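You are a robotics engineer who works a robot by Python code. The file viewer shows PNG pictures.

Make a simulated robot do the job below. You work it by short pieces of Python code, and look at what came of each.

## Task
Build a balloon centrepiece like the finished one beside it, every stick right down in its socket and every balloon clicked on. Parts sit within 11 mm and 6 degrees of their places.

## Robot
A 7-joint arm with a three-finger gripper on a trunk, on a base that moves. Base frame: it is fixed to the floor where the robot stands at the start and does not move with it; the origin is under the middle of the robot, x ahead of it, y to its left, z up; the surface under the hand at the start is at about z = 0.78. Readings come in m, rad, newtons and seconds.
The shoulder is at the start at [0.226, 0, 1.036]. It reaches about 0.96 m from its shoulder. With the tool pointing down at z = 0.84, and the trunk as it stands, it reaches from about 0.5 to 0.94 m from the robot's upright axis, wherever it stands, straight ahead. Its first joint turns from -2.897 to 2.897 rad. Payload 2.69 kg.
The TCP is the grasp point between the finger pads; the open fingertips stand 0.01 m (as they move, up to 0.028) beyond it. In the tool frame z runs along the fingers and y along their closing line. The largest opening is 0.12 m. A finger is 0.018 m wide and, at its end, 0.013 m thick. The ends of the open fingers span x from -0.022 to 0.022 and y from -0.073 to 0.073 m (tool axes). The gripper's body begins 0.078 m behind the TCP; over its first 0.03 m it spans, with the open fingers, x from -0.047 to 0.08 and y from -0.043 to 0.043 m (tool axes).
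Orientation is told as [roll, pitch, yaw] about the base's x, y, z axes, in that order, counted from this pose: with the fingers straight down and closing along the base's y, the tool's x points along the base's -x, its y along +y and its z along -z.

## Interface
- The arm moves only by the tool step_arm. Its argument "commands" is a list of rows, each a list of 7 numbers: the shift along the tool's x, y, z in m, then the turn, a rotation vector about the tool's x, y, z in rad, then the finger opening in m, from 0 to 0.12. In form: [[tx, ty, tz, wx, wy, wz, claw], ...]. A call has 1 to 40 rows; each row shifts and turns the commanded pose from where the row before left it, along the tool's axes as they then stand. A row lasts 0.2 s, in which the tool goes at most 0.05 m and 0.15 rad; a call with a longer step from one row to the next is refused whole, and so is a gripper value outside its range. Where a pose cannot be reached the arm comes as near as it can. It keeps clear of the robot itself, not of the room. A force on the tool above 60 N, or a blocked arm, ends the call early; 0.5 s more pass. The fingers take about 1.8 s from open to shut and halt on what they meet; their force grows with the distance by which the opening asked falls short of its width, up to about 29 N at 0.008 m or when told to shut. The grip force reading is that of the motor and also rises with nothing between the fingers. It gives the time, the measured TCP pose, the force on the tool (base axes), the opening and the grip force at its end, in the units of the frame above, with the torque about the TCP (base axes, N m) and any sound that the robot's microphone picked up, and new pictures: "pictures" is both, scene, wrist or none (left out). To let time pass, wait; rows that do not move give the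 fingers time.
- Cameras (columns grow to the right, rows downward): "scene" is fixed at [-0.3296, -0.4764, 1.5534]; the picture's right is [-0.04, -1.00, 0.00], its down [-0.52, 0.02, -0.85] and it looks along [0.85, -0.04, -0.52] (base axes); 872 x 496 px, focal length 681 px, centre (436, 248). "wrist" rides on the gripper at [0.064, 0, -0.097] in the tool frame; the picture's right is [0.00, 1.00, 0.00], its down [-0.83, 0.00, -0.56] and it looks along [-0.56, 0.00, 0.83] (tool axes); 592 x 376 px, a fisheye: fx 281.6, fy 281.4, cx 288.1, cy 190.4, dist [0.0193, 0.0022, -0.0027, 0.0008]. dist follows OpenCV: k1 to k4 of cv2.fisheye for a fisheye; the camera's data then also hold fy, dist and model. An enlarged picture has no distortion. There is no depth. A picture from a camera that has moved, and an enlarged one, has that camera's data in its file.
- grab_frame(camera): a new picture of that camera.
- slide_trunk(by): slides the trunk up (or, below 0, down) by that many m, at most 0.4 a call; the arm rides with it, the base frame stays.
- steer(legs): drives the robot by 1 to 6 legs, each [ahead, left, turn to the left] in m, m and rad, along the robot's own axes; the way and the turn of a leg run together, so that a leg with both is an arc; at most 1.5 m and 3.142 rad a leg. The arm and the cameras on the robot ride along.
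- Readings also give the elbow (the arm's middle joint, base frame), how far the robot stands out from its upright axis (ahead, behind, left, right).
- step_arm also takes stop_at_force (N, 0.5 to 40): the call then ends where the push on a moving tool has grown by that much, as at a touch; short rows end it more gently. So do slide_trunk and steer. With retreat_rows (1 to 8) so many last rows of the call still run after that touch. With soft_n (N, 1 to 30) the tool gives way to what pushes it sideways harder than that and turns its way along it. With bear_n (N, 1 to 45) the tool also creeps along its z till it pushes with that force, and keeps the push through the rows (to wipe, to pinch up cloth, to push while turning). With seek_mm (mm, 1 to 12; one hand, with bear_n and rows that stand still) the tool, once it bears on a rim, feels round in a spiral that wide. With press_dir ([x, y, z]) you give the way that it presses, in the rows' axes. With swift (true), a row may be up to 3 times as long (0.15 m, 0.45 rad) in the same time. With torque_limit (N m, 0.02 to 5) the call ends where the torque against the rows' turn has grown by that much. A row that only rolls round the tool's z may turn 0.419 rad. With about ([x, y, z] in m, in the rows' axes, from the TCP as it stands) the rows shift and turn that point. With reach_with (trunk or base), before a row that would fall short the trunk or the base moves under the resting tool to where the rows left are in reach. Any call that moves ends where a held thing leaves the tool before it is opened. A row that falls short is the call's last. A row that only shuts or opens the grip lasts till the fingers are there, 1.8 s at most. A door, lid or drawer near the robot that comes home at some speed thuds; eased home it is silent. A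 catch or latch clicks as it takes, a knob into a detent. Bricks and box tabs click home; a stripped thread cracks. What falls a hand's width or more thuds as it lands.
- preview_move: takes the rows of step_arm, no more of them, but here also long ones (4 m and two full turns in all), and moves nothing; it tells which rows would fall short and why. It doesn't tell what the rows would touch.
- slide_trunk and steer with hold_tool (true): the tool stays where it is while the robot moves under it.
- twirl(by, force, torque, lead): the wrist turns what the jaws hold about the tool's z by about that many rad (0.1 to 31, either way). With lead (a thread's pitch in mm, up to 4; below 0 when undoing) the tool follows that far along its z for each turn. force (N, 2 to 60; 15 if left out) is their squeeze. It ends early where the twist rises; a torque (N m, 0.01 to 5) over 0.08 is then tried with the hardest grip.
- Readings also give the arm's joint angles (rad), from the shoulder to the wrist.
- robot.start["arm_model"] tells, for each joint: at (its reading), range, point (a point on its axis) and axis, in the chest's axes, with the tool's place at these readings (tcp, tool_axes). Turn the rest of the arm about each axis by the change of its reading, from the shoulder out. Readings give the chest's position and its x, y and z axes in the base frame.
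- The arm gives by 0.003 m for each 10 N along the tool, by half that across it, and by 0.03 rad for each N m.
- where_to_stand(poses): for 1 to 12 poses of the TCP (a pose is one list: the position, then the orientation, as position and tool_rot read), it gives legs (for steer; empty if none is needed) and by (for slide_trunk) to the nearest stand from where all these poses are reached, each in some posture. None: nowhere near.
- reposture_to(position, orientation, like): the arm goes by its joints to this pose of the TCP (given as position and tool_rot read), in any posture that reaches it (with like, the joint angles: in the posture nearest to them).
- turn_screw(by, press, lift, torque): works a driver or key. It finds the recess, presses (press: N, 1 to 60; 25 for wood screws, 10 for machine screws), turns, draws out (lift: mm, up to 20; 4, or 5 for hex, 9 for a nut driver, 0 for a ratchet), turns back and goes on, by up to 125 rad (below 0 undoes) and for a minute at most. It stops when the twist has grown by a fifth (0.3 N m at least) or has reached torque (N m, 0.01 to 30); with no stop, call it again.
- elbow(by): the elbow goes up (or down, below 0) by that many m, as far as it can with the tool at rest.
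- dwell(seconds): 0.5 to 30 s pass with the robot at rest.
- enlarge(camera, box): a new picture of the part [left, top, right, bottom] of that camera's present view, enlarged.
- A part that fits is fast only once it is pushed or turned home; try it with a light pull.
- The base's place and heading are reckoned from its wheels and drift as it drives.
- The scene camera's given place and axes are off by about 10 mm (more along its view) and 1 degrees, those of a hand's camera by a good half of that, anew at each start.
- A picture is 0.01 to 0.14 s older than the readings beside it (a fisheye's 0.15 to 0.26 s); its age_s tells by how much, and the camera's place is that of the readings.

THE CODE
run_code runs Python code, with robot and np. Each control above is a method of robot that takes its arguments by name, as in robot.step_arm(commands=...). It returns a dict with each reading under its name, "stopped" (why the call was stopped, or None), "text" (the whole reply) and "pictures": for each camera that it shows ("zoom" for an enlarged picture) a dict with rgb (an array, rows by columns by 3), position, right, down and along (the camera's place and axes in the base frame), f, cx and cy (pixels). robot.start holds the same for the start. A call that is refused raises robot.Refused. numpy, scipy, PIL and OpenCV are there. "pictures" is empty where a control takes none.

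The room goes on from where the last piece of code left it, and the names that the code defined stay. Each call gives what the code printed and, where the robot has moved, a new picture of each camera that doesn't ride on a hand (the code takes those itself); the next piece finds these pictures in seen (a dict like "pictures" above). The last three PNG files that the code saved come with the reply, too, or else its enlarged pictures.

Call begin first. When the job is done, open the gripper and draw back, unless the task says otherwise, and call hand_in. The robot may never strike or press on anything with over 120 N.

Request:
begin()

```text
The code runs in /workdir/runs/start0.
time: 0.0
position: [0.6554, 0.0397, 1.0616]
tool_rot: [-0.001, 0.0, 0.0]
force: [-0.7, 0.5, -0.3]
wrist_torque: [0.02, 0.0, 0.02]
opening: 0.12
grip_force: 0.1
joint angles: [-1.063, 1.895, 1.126, 1.798, 1.131, 1.904, 2.257]
elbow: [0.4181, 0.2769, 1.1658]
trunk travel left (down, up): [-0.613, 0.0]
robot x, y, heading: [0.001, -0.001, 0.003]
stands out: [0.706, 0.306, 0.347, 0.306]
chest position: [0.1252, -0.0, 1.0365]
chest axes: [[1.0, 0.0, 0.0], [0.0, 1.0, 0.0], [0.0, 0.0, 1.0]]
at 0 s; pictures: scene
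```

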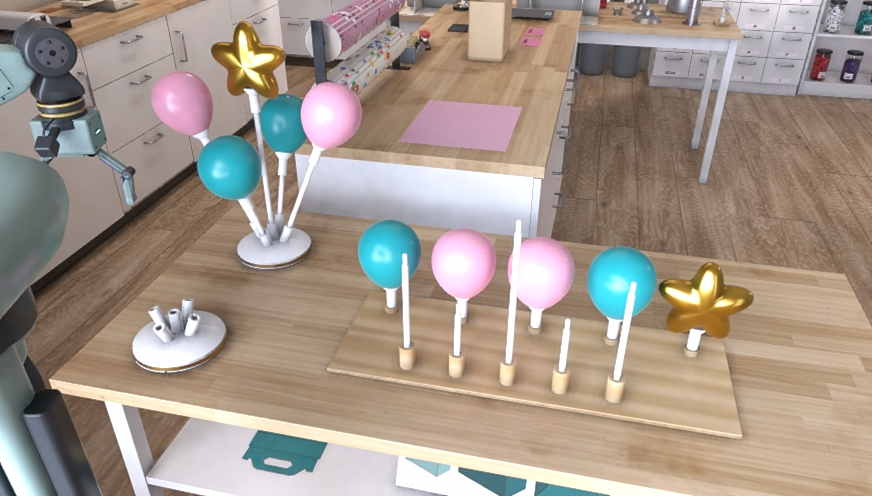

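```python
from PIL import Image
import json
print(robot.start.keys())
print(robot.start['arm_model'])
print({k:v for k,v in robot.start['pictures']['scene'].items() if k!='rgb'})
def sv(p,name):
    Image.fromarray(p['rgb']).save(name)
z1=robot.enlarge(camera='scene',box=[120,10,400,290]);sv(z1['pictures']['zoom'],'z1.png')
print({k:v for k,v in z1['pictures']['zoom'].items() if k!='rgb'}, z1['pictures']['zoom']['rgb'].shape)
z2=robot.enlarge(camera='scene',box=[110,270,260,390]);sv(z2['pictures']['zoom'],'z2.png')
w=robot.grab_frame(camera='wrist');sv(w['pictures']['wrist'],'w.png')
print({k:v for k,v in w['pictures']['wrist'].items() if k!='rgb'})
print(w.keys())
```

```text
dict_keys(['stopped', 'text', 'time', 'position', 'tool_rot', 'force', 'wrist_torque', 'opening', 'grip_force', 'joint angles', 'elbow', 'trunk travel left (down, up)', 'robot x, y, heading', 'stands out', 'chest position', 'chest axes', 'pictures', 'arm_model'])
{'at': [-1.06273, 1.8949, 1.12521, 1.79751, 1.13097, 1.90346, 2.25758], 'range': [[-2.86234, 2.86234], [-1.15192, 2.16421], [-2.56563, 2.56563], [0.03491, 2.56563], [-2.86234, 2.86234], [-2.00713, 2.00713], [-3.00197, 3.00197]], 'point': [[0.1, 0.0, 0.1], [0.1, 0.0, 0.0], [0.1498, 0.0894, 0.0344], [0.2915, 0.2784, 0.1291], [0.3821, 0.2183, 0.1809], [0.5289, 0.0394, 0.2608], [0.5289, 0.0394, 0.1908]], 'axis': [[0.0, 0.0, -1.0], [0.8737, -0.4865, 0.0], [0.4612, 0.8282, 0.3185], [0.5163, 0.0414, -0.8554], [0.5995, -0.7308, 0.3265], [0.7732, 0.6342, -0.0003], [-0.0002, -0.0001, -1.0]], 'slides': [False, False, False, False, False, False, False], 'tcp': [0.5288, 0.0394, 0.0254], 'tool_axes': [[-1.0, -0.0002, 0.0002], [-0.0002, 1.0, -0.0001], [-0.0002, -0.0001, -1.0]]}
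{'position': array([-0.3296, -0.4764,  1.5534]), 'right': array([-0.042 , -0.9991,  0.    ]), 'down': array([-0.5227,  0.022 , -0.8522]), 'along': array([ 0.8515, -0.0358, -0.5232]), 'f': 681.4, 'cx': 436.0, 'cy': 248.0, 'age_s': 0.081}
{'position': array([-0.3296, -0.4764,  1.5534]), 'right': array([-0.042 , -0.9991,  0.    ]), 'down': array([-0.5227,  0.022 , -0.8522]), 'along': array([ 0.8515, -0.0358, -0.5232]), 'f': 1207.0, 'cx': 747.8, 'cy': 421.6, 'age_s': 0.081} (496, 872, 3)
{'position': array([0.5905, 0.0379, 1.1579]), 'right': array([-5.5e-03,  1.0e+00, -1.0e-04]), 'down': array([0.8304, 0.0045, 0.5571]), 'along': array([ 0.5571,  0.003 , -0.8305]), 'f': 281.6, 'cx': 288.1, 'cy': 190.4, 'fy': 281.4, 'dist': array([ 0.0193,  0.0022, -0.0027,  0.0008]), 'model': 'fisheye', 'age_s': 0.23}
dict_keys(['stopped', 'text', 'taken', 'pictures'])
at 0 s; pictures: z1.png, z2.png, w.png
```

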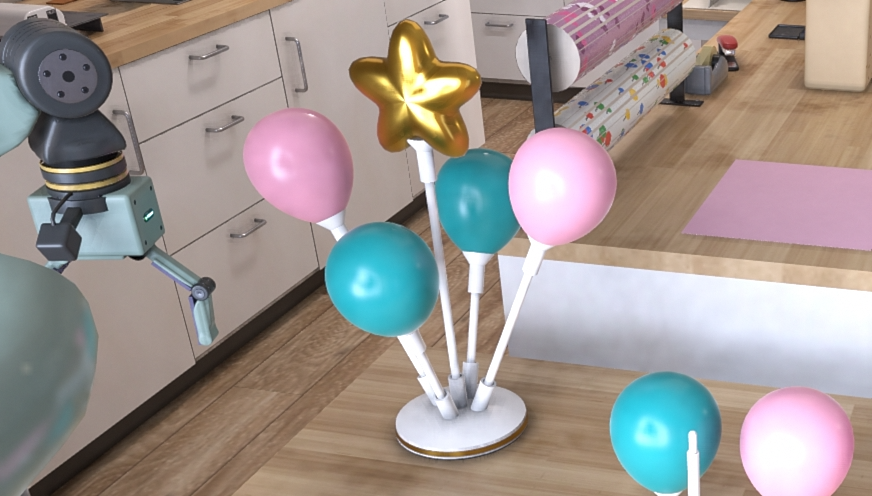

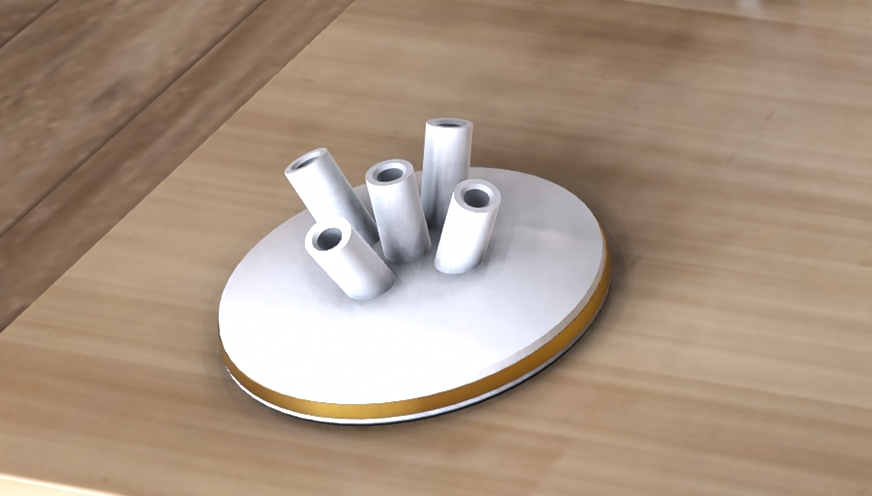

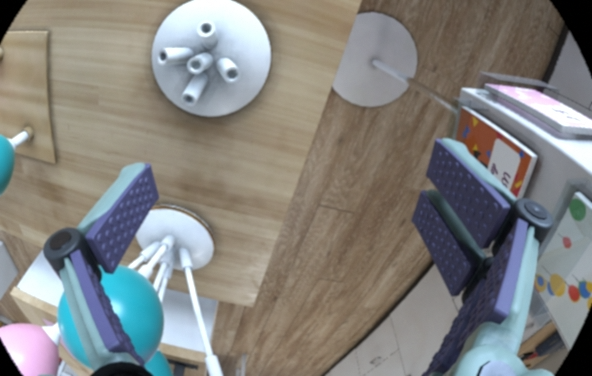

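```python
z1=robot.enlarge(camera='scene',box=[330,200,560,400]);sv(z1['pictures']['zoom'],'z1.png')
z2=robot.enlarge(camera='scene',box=[520,220,770,420]);sv(z2['pictures']['zoom'],'z2.png')
z3=robot.enlarge(camera='scene',box=[200,170,345,275]);sv(z3['pictures']['zoom'],'z3.png')
```

```text
at 0 s; pictures: z1.png, z2.png, z3.png
```

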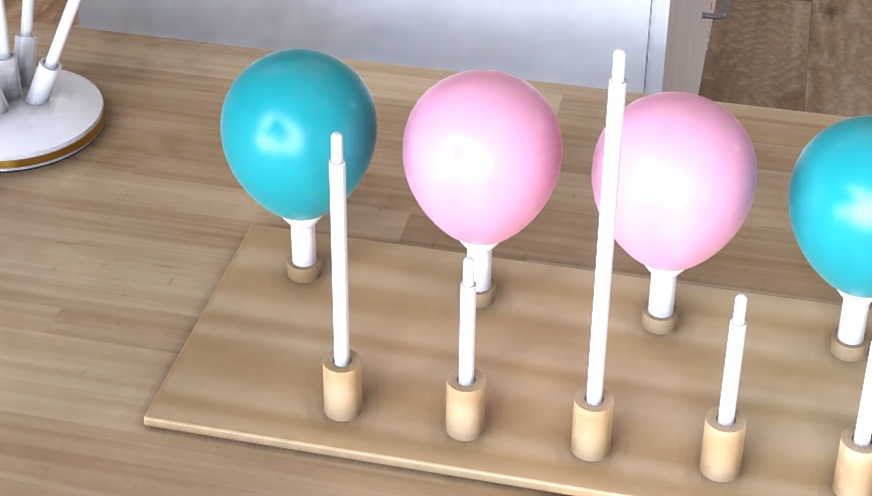

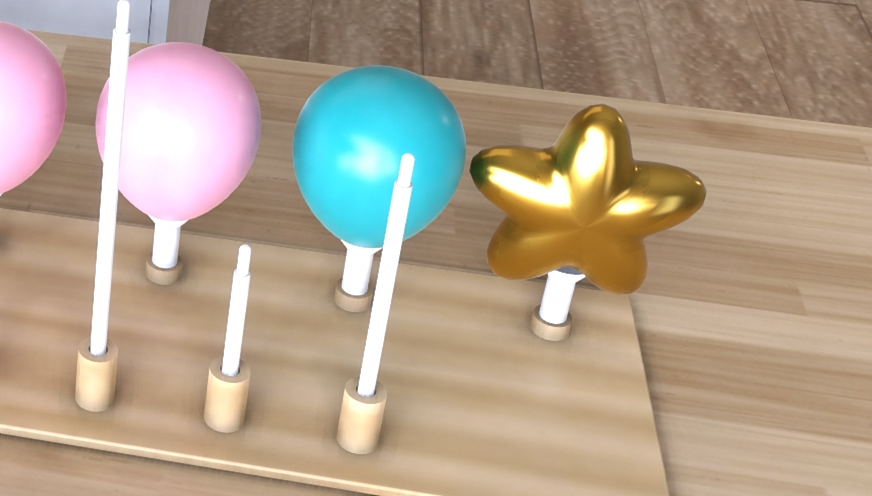

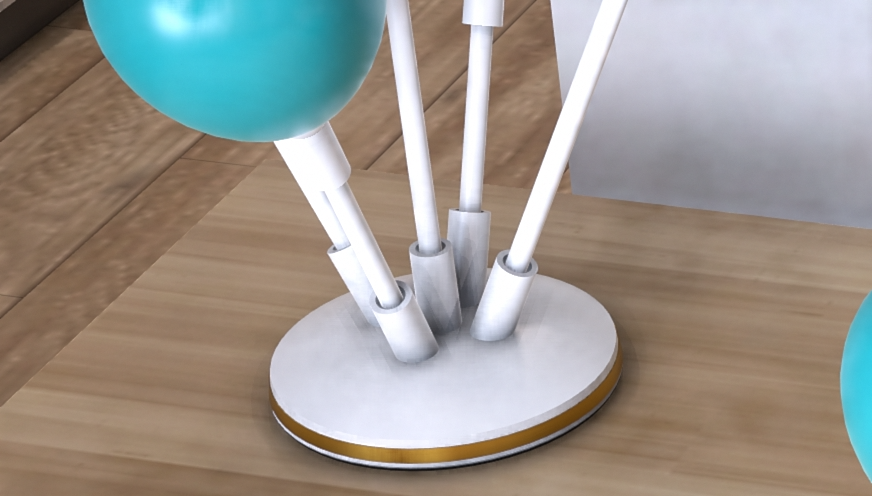

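```python
import cv2, time
from scipy.spatial.transform import Rotation as Rot
from scipy.optimize import least_squares
np.set_printoptions(precision=4,suppress=True,linewidth=150)
R0=np.diag([-1.,1,-1])
def rpy2R(r): return Rot.from_euler('xyz',r).as_matrix()@R0
def R2rpy(R): return Rot.from_matrix(R@R0.T).as_euler('xyz')
def unit(v): v=np.array(v,float); return v/np.linalg.norm(v)
def camR(p): return np.array([p['right'],p['down'],p['along']],float).T
def pix2cam(p,u,v):
    if p.get('model')=='fisheye':
        x=(u-p['cx'])/p['f'];y=(v-p['cy'])/p['fy'];td=np.hypot(x,y);k=p['dist'];t=td
        for i in range(20): t=td/(1+k[0]*t**2+k[1]*t**4+k[2]*t**6+k[3]*t**8)
        if td<1e-9: return np.array([0,0,1.])
        return np.array([np.sin(t)*x/td,np.sin(t)*y/td,np.cos(t)])
    return unit([(u-p['cx'])/p['f'],(v-p['cy'])/p.get('fy',p['f']),1])
def ray(p,u,v): return np.array(p['position'],float), unit(camR(p)@pix2cam(p,u,v))
def cam2pix(p,c):
    c=np.atleast_2d(c)
    if p.get('model')=='fisheye':
        r=np.hypot(c[:,0],c[:,1])+1e-12;t=np.arctan2(r,c[:,2]);k=p['dist'];td=t*(1+k[0]*t**2+k[1]*t**4+k[2]*t**6+k[3]*t**8)
        return np.c_[p['cx']+p['f']*td*c[:,0]/r,p['cy']+p['fy']*td*c[:,1]/r]
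    return np.c_[p['cx']+p['f']*c[:,0]/c[:,2],p['cy']+p.get('fy',p['f'])*c[:,1]/c[:,2]]
def proj(p,X): return cam2pix(p,(np.atleast_2d(X)-p['position'])@camR(p))
def onz(p,u,v,z):
    o,d=ray(p,u,v); return o+d*(z-o[2])/d[2]
def tri(rays):
    A=np.zeros((3,3));b=np.zeros(3)
    for o,d in rays:
        M=np.eye(3)-np.outer(d,d);A+=M;b+=M@o
    X=np.linalg.solve(A,b)
    return X,[np.linalg.norm(np.cross(X-o,d)) for o,d in rays]
S=robot.start['pictures']['scene']
def height(p,base,u,v):
    o,d=ray(p,u,v); X,e=tri([(o,d),(base,np.array([0,0,1.]))]); return X[2],e[0]*2
for n,(u,v),z in [('empty base',(180,337),0.795),('model base',(274,243),0.795),('tblNL',(52,380),.78),('tblFL',(228,206),.78),('tblFR',(845,275),.78),('tblNR',(700,490),.78),('boardNL',(328,369),.786),('boardNR',(741,434),.786),('boardFR',(722,326),.786)]:
    print(n,onz(S,u,v,z))
for (u,v),(u2,v2) in [((407,364),(405,254)),((457,372),(458,304)),((508,381),(518,221)),((560,388),(568,319)),((614,397),(633,283))]:
    b=onz(S,u,v,0.786);print('stick',b,height(S,b,u2,v2))
for (u,v),(u2,v2) in [((392,309),(389,220)),((462,319),(464,229)),((535,330),(542,237)),((611,342),(622,247)),((692,353),(710,263))]:
    b=onz(S,u,v,0.786);print('ball',b,height(S,b,u2,v2), 62/681*np.linalg.norm(b+[0,0,.1]-S['position']))
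```

```text
empty base [ 0.6254 -0.0671  0.795 ]
model base [ 0.9399 -0.1807  0.795 ]
tblNL [0.54   0.1208 0.78  ]
tblFL [ 1.1436 -0.0363  0.78  ]
tblFR [ 0.789  -1.3576  0.78  ]
tblNR [ 0.2787 -0.8651  0.78  ]
boardNL [ 0.5411 -0.3325  0.786 ]
boardNR [ 0.371  -0.9607  0.786 ]
boardFR [ 0.6273 -1.036   0.786 ]
stick [ 0.5481 -0.4644  0.786 ] (np.float64(1.00463663766145), np.float64(0.0018364897582903313))
stick [ 0.5247 -0.5472  0.786 ] (np.float64(0.9254994551002887), np.float64(0.0006928303769349559))
stick [ 0.4996 -0.629   0.786 ] (np.float64(1.0851601262747572), np.float64(0.002483782734287669))
stick [ 0.4797 -0.7106  0.786 ] (np.float64(0.9252829725860023), np.float64(0.0011975787274660075))
stick [ 0.4558 -0.7922  0.786 ] (np.float64(1.004583821635531), np.float64(0.0028278958252308207))
ball [ 0.704  -0.4371  0.786 ] (np.float64(0.9773009862618901), np.float64(0.0012692271161913393)) 0.11206844964991514
ball [ 0.6678 -0.5662  0.786 ] (np.float64(0.9770518907858693), np.float64(0.00042258337448627893)) 0.10956662071388429
ball [ 0.63   -0.6951  0.786 ] (np.float64(0.9801355763497145), np.float64(0.0031728617019320814)) 0.10826471058890032
ball [ 0.5909 -0.8229  0.786 ] (np.float64(0.9802147858331056), np.float64(0.008205662413922865)) 0.1082165480178471
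ball [ 0.5558 -0.9545  0.786 ] (np.float64(0.9682470184105779), np.float64(0.007012707460491941)) 0.10993020480128321
at 0 s; pictures: none, as the robot has not moved
```

```python
import pickle
ST={'last':robot.start,'claw':0.12}
def upd(r):
    if 'position' in r: ST['last']=r
    return r
def cur():
    r=ST['last']; return np.array(r['position'],float), rpy2R(r['tool_rot'])
def rows_to(p0,Ra,p1,Rb,claw,step=0.03,rstep=0.1,nmin=1):
    rv=Rot.from_matrix(Ra.T@Rb).as_rotvec()
    n=int(max(nmin,np.ceil(np.linalg.norm(p1-p0)/step),np.ceil(np.linalg.norm(rv)/rstep)))
    rows=[];Rp=Ra
    for i in range(n):
        rows.append([float(x) for x in list(Rp.T@(p1-p0)/n)+list(rv/n)+[claw]]); Rp=Rp@Rot.from_rotvec(rv/n).as_matrix()
    return rows
def brief(r):
    print('t',r['time'],'pos',np.array(r['position']),'rpy',np.array(r['tool_rot']),'F',r['force'],'open',r['opening'],'grip',r['grip_force'],'stopped',r['stopped'])
def goto(p1,Rb=None,claw=None,step=0.03,rstep=0.1,quiet=False,**kw):
    p0,Ra=cur()
    if Rb is None: Rb=Ra
    if claw is None: claw=ST['claw']
    ST['claw']=claw
    rows=rows_to(p0,Ra,np.array(p1,float),Rb,claw,step,rstep)
    for i in range(0,len(rows),40):
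        r=upd(robot.step_arm(commands=rows[i:i+40],**kw))
        if r['stopped']: break
    p,R=cur()
    e=np.linalg.norm(p-p1);a=np.linalg.norm(Rot.from_matrix(R.T@Rb).as_rotvec())
    if not quiet or r['stopped'] or e>0.003 or a>0.02:
        brief(r);print('   err %.4f m %.4f rad'%(e,a),'q',r['joint angles'])
    if r['stopped']: print(r['text'])
    return r
def preview(p1,Rb,claw=0.12):
    p0,Ra=cur()
    return robot.preview_move(commands=rows_to(p0,Ra,np.array(p1,float),Rb,claw,0.06,0.2))['text']
VIEWS={}
def snap(name,box=None):
    if box is None: p=robot.grab_frame(camera='wrist')['pictures']['wrist']
    else: p=robot.enlarge(camera='wrist',box=[int(round(b)) for b in box])['pictures']['zoom']
    p=dict(p);p['tcp'],p['R']=cur();VIEWS[name]=p
    return p
print(preview([0.66,-0.04,0.98],rpy2R([0,0.1,0])))
r=goto([0.66,-0.04,0.98],rpy2R([0,0.1,0]))
print(r['text'])
p=snap('a0');sv(p,'w.png')
c=proj(p,[0.625,-0.067,0.81])[0];print(c)
z=snap('a0z',[c[0]-110,max(0,c[1]-70),c[0]+110,max(0,c[1]-70)+140]);sv(z,'z1.png')
print({k:v for k,v in p.items() if k!='rgb'});print({k:v for k,v in z.items() if k!='rgb'},z['rgb'].shape)
```

```text
every row is in reach
t 1.3 pos [ 0.6581 -0.0431  0.982 ] rpy [0.003 0.105 0.002] F [-0.4, -0.3, 0.1] open 0.12 grip 0.1 stopped None
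   err 0.0041 m 0.0061 rad q [-0.869, 1.833, 1.299, 1.838, 1.15, 1.81, 2.086]
time: 1.3
position: [0.6581, -0.0431, 0.982]
tool_rot: [0.003, 0.105, 0.002]
force: [-0.4, -0.3, 0.1]
wrist_torque: [-0.02, 0.0, 0.0]
opening: 0.12
grip_force: 0.1
joint angles: [-0.869, 1.833, 1.299, 1.838, 1.15, 1.81, 2.086]
elbow: [0.4763, 0.2428, 1.1386]
joints allow a turn about the tool's z of: [0.873, -5.236]
trunk travel left (down, up): [-0.613, 0.0]
robot x, y, heading: [0.001, -0.001, 0.003]
stands out: [0.736, 0.306, 0.308, 0.306]
chest position: [0.1251, 0.0001, 1.0365]
chest axes: [[1.0, 0.0001, 0.0001], [-0.0001, 1.0, -0.0001], [-0.0001, 0.0001, 1.0]]
[262.4148  74.4532]
{'position': array([ 0.6048, -0.0438,  1.0839]), 'right': array([-0.0039,  1.    ,  0.0038]), 'down': array([0.8846, 0.0016, 0.4662]), 'along': array([ 0.4663,  0.0052, -0.8846]), 'f': 281.6, 'cx': 288.1, 'cy': 190.4, 'fy': 281.4, 'dist': array([ 0.0193,  0.0022, -0.0027,  0.0008]), 'model': 'fisheye', 'age_s': 0.226, 'tcp': array([ 0.6581, -0.0431,  0.982 ]), 'R': array([[-0.9945, -0.0017, -0.1048],
       [-0.002 ,  1.    ,  0.0028],
       [ 0.1048,  0.003 , -0.9945]])}
{'position': array([ 0.6048, -0.0438,  1.0839]), 'right': array([-0.0039,  1.    ,  0.0038]), 'down': array([0.8846, 0.0016, 0.4662]), 'along': array([ 0.4663,  0.0052, -0.8846]), 'f': 605.6, 'cx': 374.4, 'cy': 603.0, 'age_s': 0.226, 'tcp': array([ 0.6581, -0.0431,  0.982 ]), 'R': array([[-0.9945, -0.0017, -0.1048],
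       [-0.002 ,  1.    ,  0.0028],
       [ 0.1048,  0.003 , -0.9945]])} (592, 592, 3)
at 1 s; pictures: scene, w.png, z1.png
```

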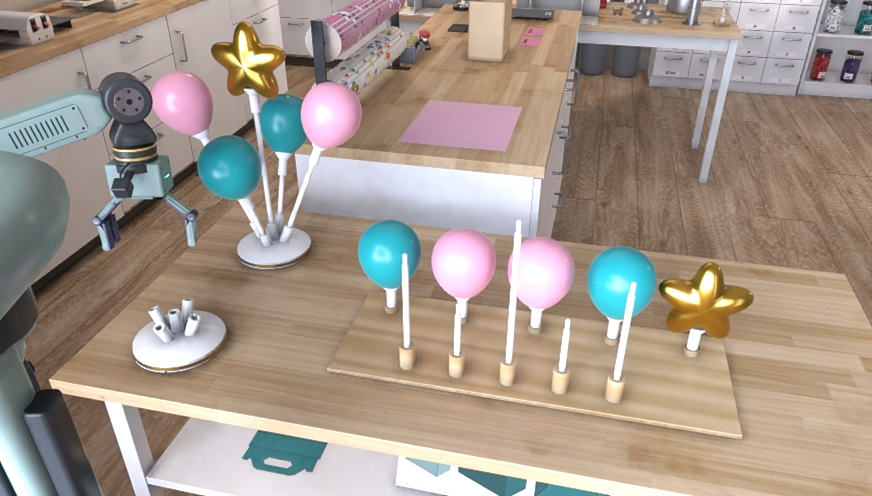

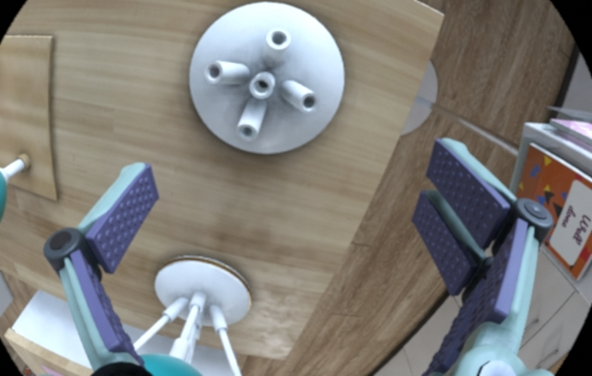

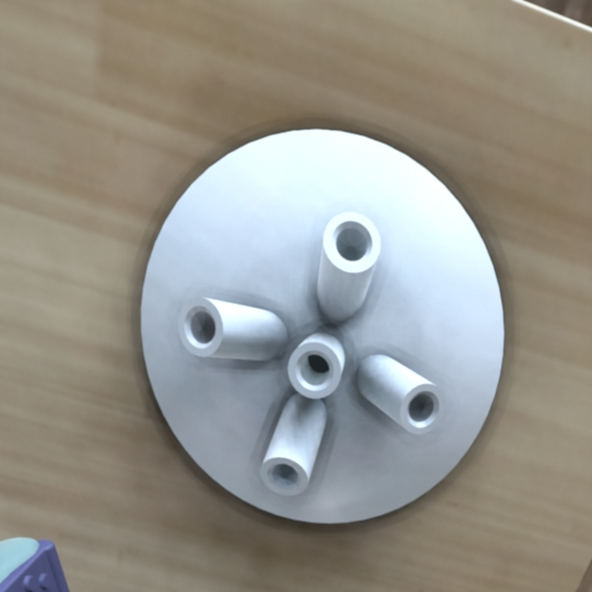

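```python
r=upd(robot.dwell(seconds=0.5));brief(r)
pa=VIEWS['a0']
CAM_T=pa['R'].T@(pa['position']-pa['tcp']);CAM_R=pa['R'].T@camR(pa);print(CAM_T,CAM_R)
def zoomon(name,X,half):
    p,R=cur(); pc={**{k:VIEWS['a0'][k] for k in ['f','fy','cx','cy','dist','model']},'position':p+R@CAM_T}
    M=R@CAM_R;pc['right'],pc['down'],pc['along']=M.T
    c=proj(pc,X)[0]
    l=np.clip(c[0]-half,0,592-2*half);t=np.clip(c[1]-half,0,376-2*half)
    return snap(name,[l,t,l+2*half,t+2*half])
def lookpose(X,R,dist,up=0.3,side=0.0):
    M=R@CAM_R; d=M@unit([side,-up,1]); return np.array(X)-d*dist-R@CAM_T
B0=np.array([0.63,-0.065,0.81])
plan=[('a1',[0,0.35,0],0.24),('a2',[0.45,0.3,0],0.24),('a3',[-0.45,0.3,0],0.24),('a4',[0,-0.15,0],0.26)]
for n,rp,d in plan:
    R=rpy2R(rp);P=lookpose(B0,R,d);print(n,P,preview(P,R))
    goto(P,R,quiet=True);upd(robot.dwell(seconds=0.5));brief(ST['last'])
    snap(n);z=zoomon(n+'z',B0,100)
def mosaic(names,fn,cols=2,size=None):
    ims=[VIEWS[n]['rgb'] if isinstance(n,str) else n for n in names]
    if size: ims=[cv2.resize(i,(size,int(size*i.shape[0]/i.shape[1])),interpolation=cv2.INTER_AREA) for i in ims]
    h=max(i.shape[0] for i in ims);w=max(i.shape[1] for i in ims);rows=(len(ims)+cols-1)//cols
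    M=np.zeros((rows*h,cols*w,3),np.uint8)
    for k,i in enumerate(ims): M[k//cols*h:k//cols*h+i.shape[0],k%cols*w:k%cols*w+i.shape[1]]=i
    Image.fromarray(M).save(fn)
mosaic(['a1z','a2z','a3z','a4z'],'m.png')
```

```text
t 1.8 pos [ 0.6581 -0.0428  0.9823] rpy [0.001 0.103 0.002] F [0.2, 0.2, -0.8] open 0.12 grip 0.2 stopped None
[ 0.0637 -0.0003 -0.0958] [[ 0.0023 -0.8309 -0.5565]
 [ 1.      0.0015  0.0018]
 [-0.0006 -0.5563  0.8309]]
a1 [ 0.6693 -0.065   0.9379] every row is in reach
t 2.9 pos [ 0.6698 -0.0635  0.9348] rpy [ 0.002  0.35  -0.001] F [-0.7, 0.0, 0.8] open 0.12 grip 0.1 stopped None
   err 0.0035 m 0.0025 rad q [-0.724, 1.826, 1.508, 1.644, 1.026, 1.819, 2.168]
t 3.4 pos [ 0.6703 -0.0637  0.9346] rpy [ 0.001  0.346 -0.001] F [-0.1, 0.5, -0.3] open 0.12 grip 0.1 stopped None
a2 [ 0.6589 -0.1231  0.927 ] every row is in reach
t 5.3 pos [ 0.6581 -0.123   0.9273] rpy [0.452 0.3   0.005] F [-0.2, 0.2, -0.3] open 0.12 grip 0.0 stopped None
a3 [ 0.6589 -0.0069  0.927 ] every row is in reach
t 8.2 pos [ 0.6595 -0.0058  0.9275] rpy [-0.453  0.3   -0.006] F [0.6, 0.0, -0.4] open 0.12 grip 0.0 stopped None
a4 [ 0.5945 -0.065   0.9591] every row is in reach
t 10.0 pos [ 0.5981 -0.0664  0.9587] rpy [-0.001 -0.154 -0.001] F [-0.1, -0.4, -0.8] open 0.12 grip 0.1 stopped None
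   err 0.0039 m 0.0043 rad q [-1.033, 1.93, 1.243, 2.238, 1.237, 1.543, 1.871]
t 10.5 pos [ 0.5983 -0.0662  0.9584] rpy [-0.004 -0.15   0.   ] F [-0.3, 0.4, 0.5] open 0.12 grip 0.0 stopped None
at 10 s; pictures: scene, m.png
```

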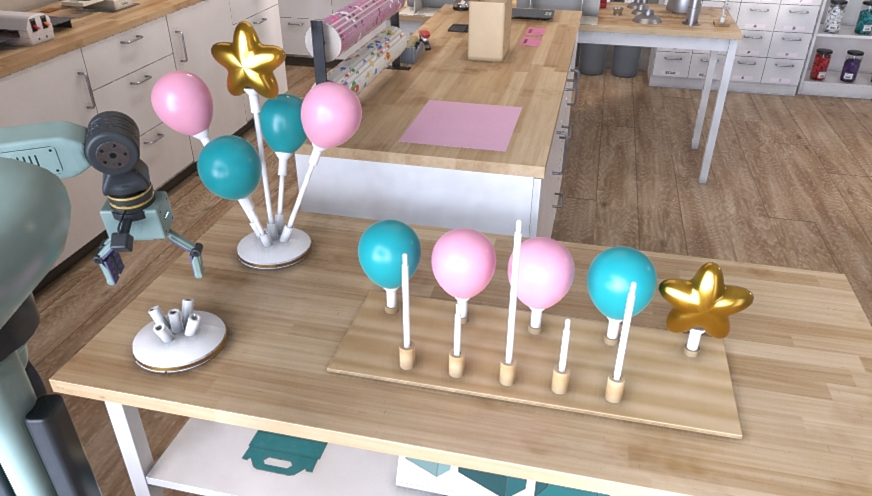

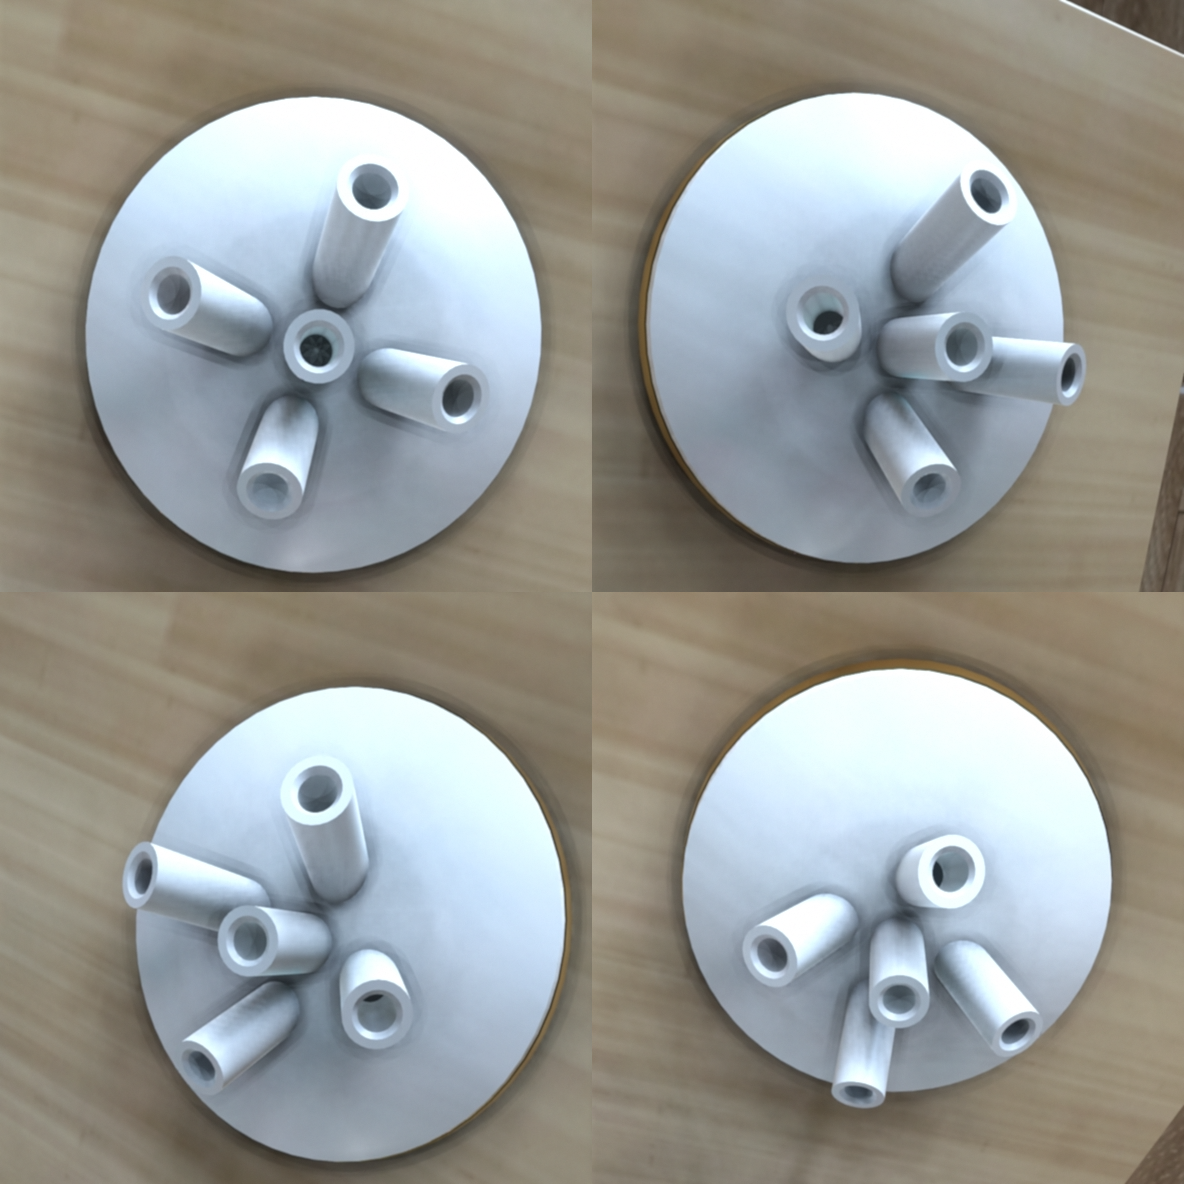

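```python
goto([0.62,-0.065,0.98],rpy2R([0,0,0]),quiet=True)
plan=[('a5',[0,0.35,np.pi/2],0.25),('a6',[0,0.0,np.pi/2],0.26),('a7',[0,0.35,np.pi],0.25),('a8',[0,0.75,np.pi],0.25),('a9',[0.4,0.6,np.pi],0.25)]
for n,rp,d in plan:
    R=rpy2R(rp);P=lookpose(B0,R,d);t=preview(P,R);print(n,P,t)
    if 'every row' not in t: continue
    goto(P,R,quiet=True);upd(robot.dwell(seconds=0.5));brief(ST['last']);print(ST['last']['joint angles'],ST['last']['chest position'])
    snap(n);z=zoomon(n+'z',B0,100)
mosaic([n+'z' for n,_,_ in plan if n in VIEWS],'m.png',cols=3)
```

```text
a5 [ 0.63   -0.0252  0.9479] every row is in reach
t 15.5 pos [ 0.6281 -0.0248  0.9479] rpy [-0.004  0.342  1.572] F [-0.3, 0.3, -0.5] open 0.12 grip 0.1 stopped None
[-1.232, 1.895, 1.372, 2.066, 0.97, 1.321, 0.726] [0.126, -0.0, 1.0296]
a6 [ 0.63   -0.0778  0.9627] every row is in reach
t 17.3 pos [ 0.6294 -0.0785  0.9607] rpy [-0.004  0.001  1.572] F [-0.3, -0.5, 0.5] open 0.12 grip 0.1 stopped None
[-0.897, 1.908, 1.332, 2.028, 1.168, 1.623, 0.386] [0.1258, -0.0008, 1.0369]
a7 [ 0.5902 -0.065   0.9479] every row is in reach
t 21.3 pos [ 0.592  -0.0642  0.9499] rpy [0.    0.343 3.14 ] F [-0.5, -1.0, -0.2] open 0.12 grip 0.0 stopped None
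[-1.098, 1.92, 1.223, 2.41, 1.422, 1.463, -1.389] [0.1253, 0.0006, 1.0351]
a8 [ 0.5396 -0.065   0.9215] would fall short: row 2, 3 (row 2: joint 4 at its end (1 is at the shoulder); short by 0.021 m and 0.14 rad; the last pose is in reach with the trunk moved by -0.2 m; with reach_with the robot looks for a place from which the rows are in reach)
a9 [ 0.5637 -0.0092  0.9244] would fall short: row 2, 3 (row 2: joint 4 at its end (1 is at the shoulder); short by 0.014 m and 0.105 rad; the last pose is in reach with the trunk moved by -0.1 m; with reach_with the robot looks for a place from which the rows are in reach)
at 21 s; pictures: scene, m.png
```

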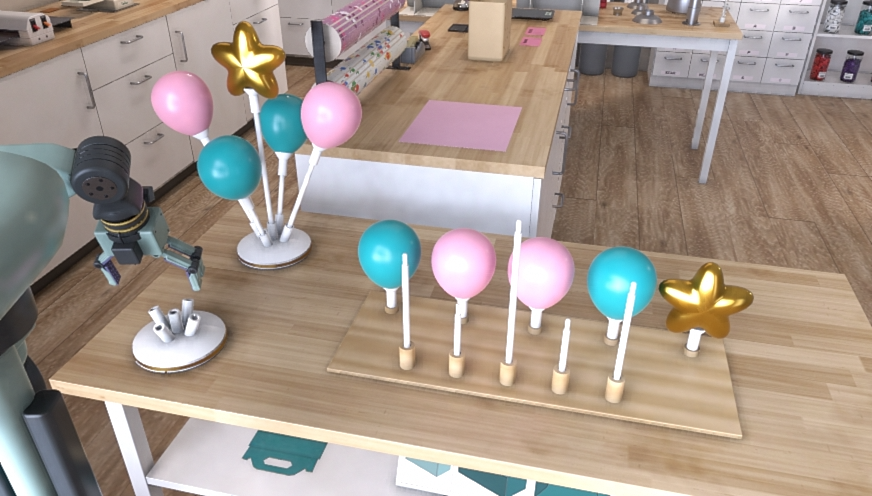

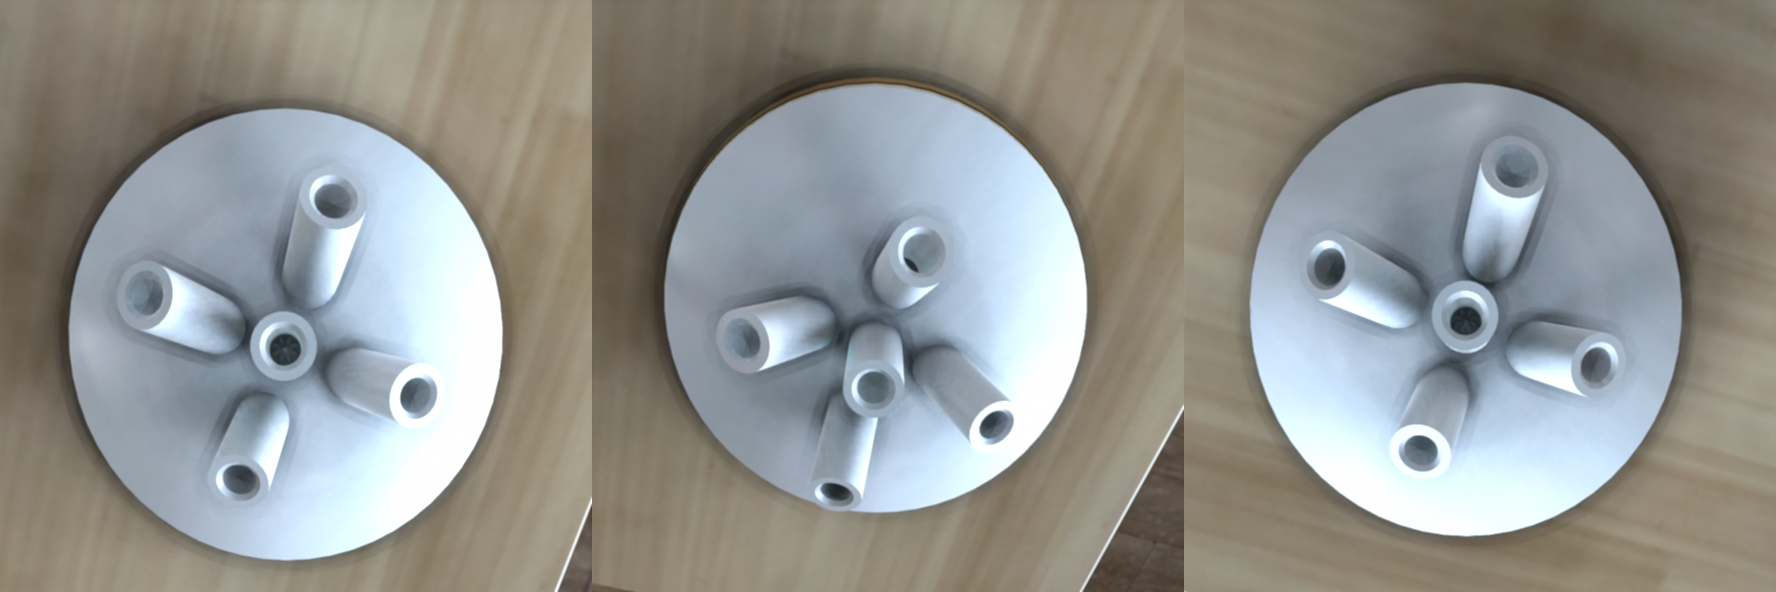

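```python
obs={'a0z':dict(N=(351,243),R=(201,327),C=(315,370),L=(420,408),F=(285,476)),
'a1z':dict(N=(371,189),R=(174,295),C=(319,346),L=(459,396),F=(270,490)),
'a2z':dict(N=(396,193),R=(231,315),C=(371,346),L=(479,374),F=(338,488)),
'a3z':dict(N=(317,199),R=(141,284),C=(249,349),L=(376,422),F=(203,475)),
'a4z':dict(N=(360,279),R=(178,364),C=(307,408),L=(425,441),F=(266,501)),
'a5z':dict(R=(332,198),F=(145,295),C=(284,346),N=(417,395),L=(238,481)),
'a6z':dict(R=(329,248),F=(151,339),C=(281,386),N=(401,425),L=(245,493)),
'a7z':dict(F=(330,168),L=(145,266),C=(281,314),R=(414,363),N=(236,451))}
for n in obs:
    p=VIEWS[n];print(n,p['R'].T@(p['position']-p['tcp']),Rot.from_matrix(CAM_R.T@p['R'].T@camR(p)).as_rotvec())
def corr(p,x):
    q=dict(p);M=camR(p);U,_,Vt=np.linalg.svd(M);M=U@Vt
    q['position']=p['position']+M@x[:3];M2=M@Rot.from_rotvec(x[3:6]).as_matrix();q['right'],q['down'],q['along']=M2.T
    return q
keys='CNFLR'
X0={k:tri([ray(VIEWS[n],*obs[n][k]) for n in obs]) for k in keys}
for k in keys: print(k,X0[k][0],np.round(np.array(X0[k][1])*1000,1))
def res(x):
    out=[]
    for n in obs:
        q=corr(VIEWS[n],x)
        for i,k in enumerate(keys): out+=list(proj(q,x[6+3*i:9+3*i])[0]-obs[n][k])
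    return np.r_[out,x[:3]/0.006,x[3:6]/0.01]
s=least_squares(res,np.r_[np.zeros(6),np.concatenate([X0[k][0] for k in keys])],x_scale=0.001)
print(s.x[:6]);print(s.x[6:].reshape(5,3));print(np.round(s.fun[:-6].reshape(8,10),1))
print(np.sqrt(np.diag(np.linalg.inv(s.jac.T@s.jac)))[:9])
```

```text
a0z [ 0.0637 -0.0003 -0.0958] [-0.  0.  0.]
a1z [ 0.0626 -0.0007 -0.0958] [ 0.0009 -0.0007  0.0013]
a2z [ 0.0627 -0.0012 -0.0967] [ 0.0026  0.0001 -0.0025]
a3z [ 0.0643 -0.0017 -0.0979] [ 0.0028  0.0029 -0.0017]
a4z [ 0.0638  0.0013 -0.0961] [-0.0001 -0.     -0.0017]
a5z [ 0.0636 -0.0026 -0.0963] [ 0.0019  0.0027 -0.0025]
a6z [ 0.0635 -0.0016 -0.098 ] [ 0.0018  0.0022 -0.0017]
a7z [ 0.0631  0.0003 -0.0971] [ 0.0022 -0.0028 -0.0034]
C [ 0.6345 -0.061   0.8506] [3.9 1.4 0.8 0.7 1.5 0.8 1.  0.5]
N [ 0.5944 -0.047   0.8479] [4.1 1.2 1.  1.1 1.8 0.6 1.5 0.8]
F [ 0.6747 -0.0749  0.8474] [3.9 1.3 0.5 0.5 1.4 1.1 1.  0.7]
L [ 0.6481 -0.0212  0.8485] [4.8 1.2 0.9 0.4 1.7 1.6 0.5 0.4]
R [ 0.6208 -0.1012  0.848 ] [3.8 2.  1.3 1.1 1.4 0.8 0.8 0.6]
[-0.0049 -0.0061  0.0239  0.0056  0.0239  0.0106]
[[ 0.6344 -0.0611  0.8462]
 [ 0.5981 -0.0483  0.8439]
 [ 0.6707 -0.0737  0.8429]
 [ 0.6467 -0.0251  0.8449]
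 [ 0.622  -0.0974  0.8431]]
[[ 1.9 -0.8  3.4 -0.6  1.3 -1.2  3.3 -0.8  2.4  0.1]
 [-2.6 -1.  -1.5 -3.2 -2.2 -0.  -1.2 -0.7 -6.8 -1.3]
 [ 2.6 -1.4  2.6 -2.1  1.8  0.1  1.8 -1.6  1.6 -3.5]
 [ 2.6  4.6  2.4  5.7  0.7  4.2  1.9  2.3  2.7  5.8]
 [-4.6 -0.8 -5.4 -0.4 -4.8 -1.7 -6.5 -0.5 -4.1 -1.2]
 [ 0.5 -0.7  0.  -0.3  1.9  0.5  2.7 -1.6  0.2  0.9]
 [ 1.3  1.5  1.4  0.3  1.6  1.  -1.5  1.1  0.1  3. ]
 [ 0.4 -0.6  0.7 -1.3 -0.5 -1.2 -1.  -1.6 -0.3 -1.5]]
[0.0007 0.0006 0.0013 0.0037 0.0035 0.0032 0.0001 0.0001 0.0004]
at 21 s; pictures: none, as the robot has not moved
```

```python
obs.pop('a0z')
def fromtcp(p):
    q=dict(p);q['position']=p['tcp']+p['R']@np.array([0.0635,-0.0008,-0.097]);U,_,Vt=np.linalg.svd(CAM_R);q['right'],q['down'],q['along']=(p['R']@U@Vt).T;return q
for mode in [0,1]:
  for sig in [0.004,0.05]:
    def res(x):
        out=[]
        for n in obs:
            q=corr(fromtcp(VIEWS[n]) if mode else VIEWS[n],x)
            for i,k in enumerate(keys): out+=list(proj(q,x[6+3*i:9+3*i])[0]-obs[n][k])
        return np.r_[out,x[:3]/sig,x[3:6]/0.01]
    s=least_squares(res,np.r_[np.zeros(6),np.concatenate([X0[k][0] for k in keys])],x_scale=0.001)
    print(mode,sig,s.x[:6],np.sqrt(np.mean(s.fun[:-6]**2)));print(s.x[6:].reshape(5,3));print(np.round(s.fun[:-6].reshape(-1,10),1))
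for n in obs: print(n,VIEWS[n]['f'],VIEWS[n]['cx'],VIEWS[n]['cy'])
```

```text
0 0.004 [ 0.0003  0.0023 -0.0075 -0.0002  0.0062 -0.0252] 2.0663963288249994
[[ 0.6348 -0.0601  0.8513]
 [ 0.5929 -0.0467  0.8484]
 [ 0.6768 -0.0734  0.8479]
 [ 0.6478 -0.0184  0.8489]
 [ 0.6218 -0.1021  0.8487]]
[[-2.6 -0.3 -1.2 -1.1 -1.9 -0.7 -1.5  0.3 -4.9 -0.6]
 [ 1.9 -0.7  2.9 -1.5  0.9 -0.   1.7 -1.3  1.6 -2.3]
 [ 2.8  2.   3.   4.   0.8  1.6  2.2  0.3  4.1  3.6]
 [-4.1 -0.1 -5.8 -0.4 -2.7 -0.7 -3.5  0.2 -4.1  0. ]
 [ 0.8  0.3  0.7  1.   2.8  1.2  2.8 -0.7  1.4  0.8]
 [ 1.1  1.3  3.   0.6  1.1  0.4 -0.8  0.  -0.3  2.7]
 [-0.5 -1.  -0.2 -2.  -0.4 -3.1 -1.6 -2.   0.2 -1.6]]
0 0.05 [ 0.0007  0.0074 -0.0257 -0.0018  0.0049 -0.0257] 2.0352065092052722
[[ 0.6351 -0.0598  0.8544]
 [ 0.5901 -0.0453  0.8513]
 [ 0.6802 -0.0741  0.8507]
 [ 0.6491 -0.0149  0.8517]
 [ 0.6212 -0.1048  0.8517]]
[[-2.5  0.1 -1.3 -0.1 -1.6 -0.9 -1.9  0.6 -4.1  0. ]
 [ 1.6 -1.1  2.7 -1.8  0.6 -0.7  1.1 -1.8  1.6 -2.6]
 [ 2.8  1.7  2.8  3.8  0.9  1.1  2.1  0.   4.3  3.2]
 [-4.1  0.5 -5.7 -0.1 -2.7 -0.1 -3.1  0.6 -4.4  0.6]
 [ 1.   0.5  1.   1.2  2.8  1.4  2.8 -0.5  1.7  0.8]
 [ 1.2  1.1  3.6  0.6  0.6  0.  -0.8  0.  -0.   2.1]
 [-0.7 -1.1 -0.4 -1.8 -0.5 -3.6 -2.  -2.1  0.3 -1.6]]
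1 0.004 [-0.0047  0.0013 -0.0075 -0.0029  0.0267 -0.0158] 1.34976302099087
[[ 0.6345 -0.0603  0.8516]
 [ 0.5927 -0.0468  0.849 ]
 [ 0.6764 -0.0737  0.848 ]
 [ 0.6477 -0.0188  0.8501]
 [ 0.6213 -0.1023  0.8483]]
[[-1.7  1.5 -0.8  1.8 -0.8 -0.2 -2.   1.8 -3.5  1. ]
 [ 0.5 -0.   1.  -0.6 -0.2 -0.1 -0.3 -1.4  0.5 -1.1]
 [ 1.3 -0.8  1.2 -0.6 -0.7 -0.3  1.2 -2.2  1.2 -0. ]
 [ 1.2 -0.8  1.  -0.3  1.  -2.1  0.4  0.2  1.6 -1.6]
 [-1.9 -1.3 -2.4 -1.4 -0.6  0.1  0.3 -2.  -2.  -0.6]
 [ 0.7  2.3  2.5  1.3 -0.4  1.4 -2.2  2.5  0.1  2.4]
 [ 1.5  1.2  1.9  0.5  0.6 -0.7 -1.1 -0.3  1.3  0.4]]
1 0.05 [-0.0046  0.006  -0.0248 -0.0048  0.025  -0.017 ] 1.308006598042641
[[ 0.6348 -0.06    0.8545]
 [ 0.5901 -0.0456  0.8518]
 [ 0.6796 -0.0743  0.8506]
 [ 0.6489 -0.0155  0.8528]
 [ 0.6207 -0.1049  0.8511]]
[[-1.6  1.8 -0.9  2.5 -0.6 -0.4 -2.4  2.  -2.9  1.4]
 [ 0.3 -0.4  0.8 -0.9 -0.3 -0.7 -0.7 -1.9  0.6 -1.4]
 [ 1.3 -0.9  1.1 -0.5 -0.5 -0.7  1.1 -2.3  1.4 -0.1]
 [ 0.9 -0.3  0.7  0.   0.7 -1.4  0.5  0.6  0.9 -0.9]
 [-1.6 -1.  -1.9 -1.  -0.4  0.3  0.6 -1.7 -1.6 -0.5]
 [ 0.7  2.1  3.   1.3 -0.8  1.  -2.1  2.3  0.4  1.9]
 [ 1.3  1.   1.7  0.5  0.6 -1.3 -1.5 -0.5  1.3  0.3]]
a1z 683.7 302.6 549.6
a2z 688.7 296.1 538.0
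a3z 686.5 296.1 543.6
a4z 682.6 289.5 552.4
a5z 685.1 299.5 546.6
a6z 688.7 296.1 538.0
a7z 687.6 292.9 541.0
at 21 s; pictures: none, as the robot has not moved
```

```python
B0=np.array([0.634,-0.06,0.83])
def look(n,P,R,X=B0,half=100,check=True):
    if check:
        t=preview(P,R)
        if 'every row' not in t: print(n,t);return None
    goto(P,R,quiet=True);upd(robot.dwell(seconds=0.5))
    snap(n);return zoomon(n+'z',X,half)
pl=[('b1',[0,0.1,np.pi],0.17,0.25,0,125),('b2',[0,0.0,np.pi],0.25,0.0,0.75,100),('b3',[0,0.0,np.pi],0.25,0.1,-0.75,100),('b4',[0,0.1,np.pi],0.40,0.4,0,70),('b5',[0,0.0,np.pi],0.33,-0.25,0,80)]
for n,rp,d,up,side,half in pl:
    R=rpy2R(rp);P=lookpose(B0,R,d,up,side);print(n,P)
    if P[2]<0.895 or P[0]>0.73: print('skip');continue
    look(n,P,R,half=half)
mosaic([n+'z' for n,*_ in pl if n in VIEWS],'m.png',cols=3)
```

```text
b1 [ 0.6214 -0.0601  0.8933]
skip
b2 [0.6813 0.0901 0.9003]
b3 [ 0.665  -0.2095  0.9111]
b4 [ 0.6239 -0.0599  1.1259]
t 28.8 pos [ 0.6266 -0.0599  1.1292] rpy [0.001 0.1   3.137] F [0.0, 0.1, -0.7] open 0.12 grip 0.0 stopped None
   err 0.0042 m 0.0048 rad q [-0.918, 2.053, 1.019, 1.799, 1.03, 1.88, -1.103]
b5 [ 0.815  -0.0596  0.9557]
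skip
at 29 s; pictures: scene, m.png
```

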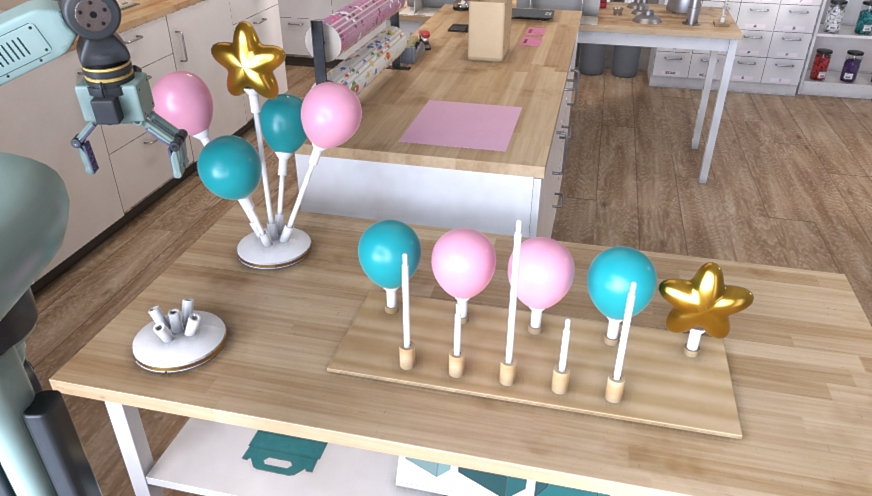

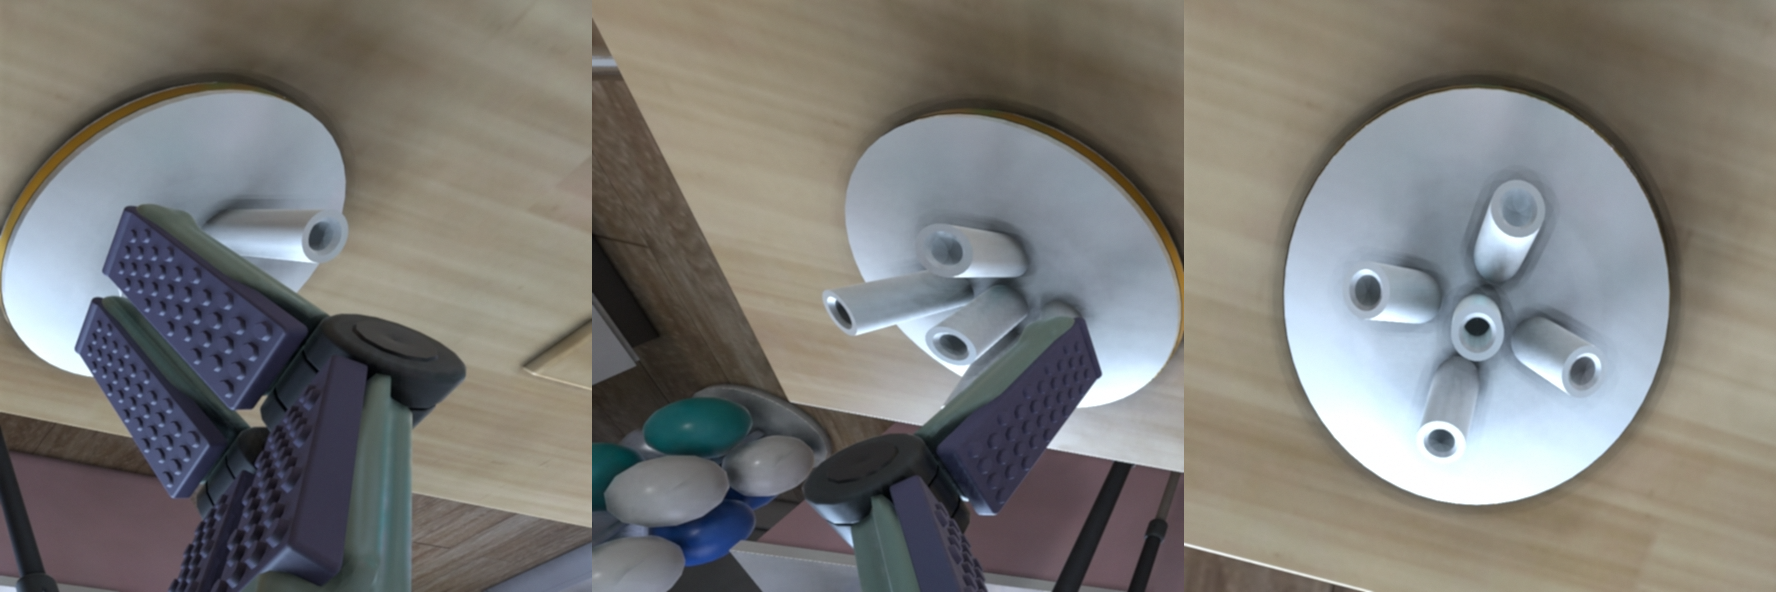

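```python
P=np.array([0.60,-0.28,1.22]);R=rpy2R([0,-0.35,np.pi+0.25]);print(preview(P,R))
goto([0.62,-0.1,1.2],quiet=True)
goto(P,R);upd(robot.dwell(seconds=0.5))
p=snap('room1')
Image.fromarray(p['rgb']).resize((1184,752),Image.LANCZOS).save('w.png')
mosaic(['b2','b3','b4'],'m.png',cols=2)
```

```text
would fall short: row 3, 4 (row 3: joint 2, 6 at its end (1 is at the shoulder); short by 0.03 m and 0.07 rad; no clear posture reaches the last pose from here; it does with the base 0.1 m ahead and 0.0 to the left; it does with the tool turned by [-0.122, -0.227, 0.07] rad about the base axes; with reach_with the robot looks for a place from which the rows are in reach)
t 30.9 pos [ 0.6162 -0.1167  1.1993] rpy [ 0.009  0.059 -3.125] F [0.2, -0.4, 0.5] open 0.12 grip 0.1 stopped None
   err 0.1654 m 0.4695 rad q [-0.71, 2.164, 1.004, 1.564, 0.956, 2.009, -1.19]
at 31 s; pictures: scene, w.png, m.png
```

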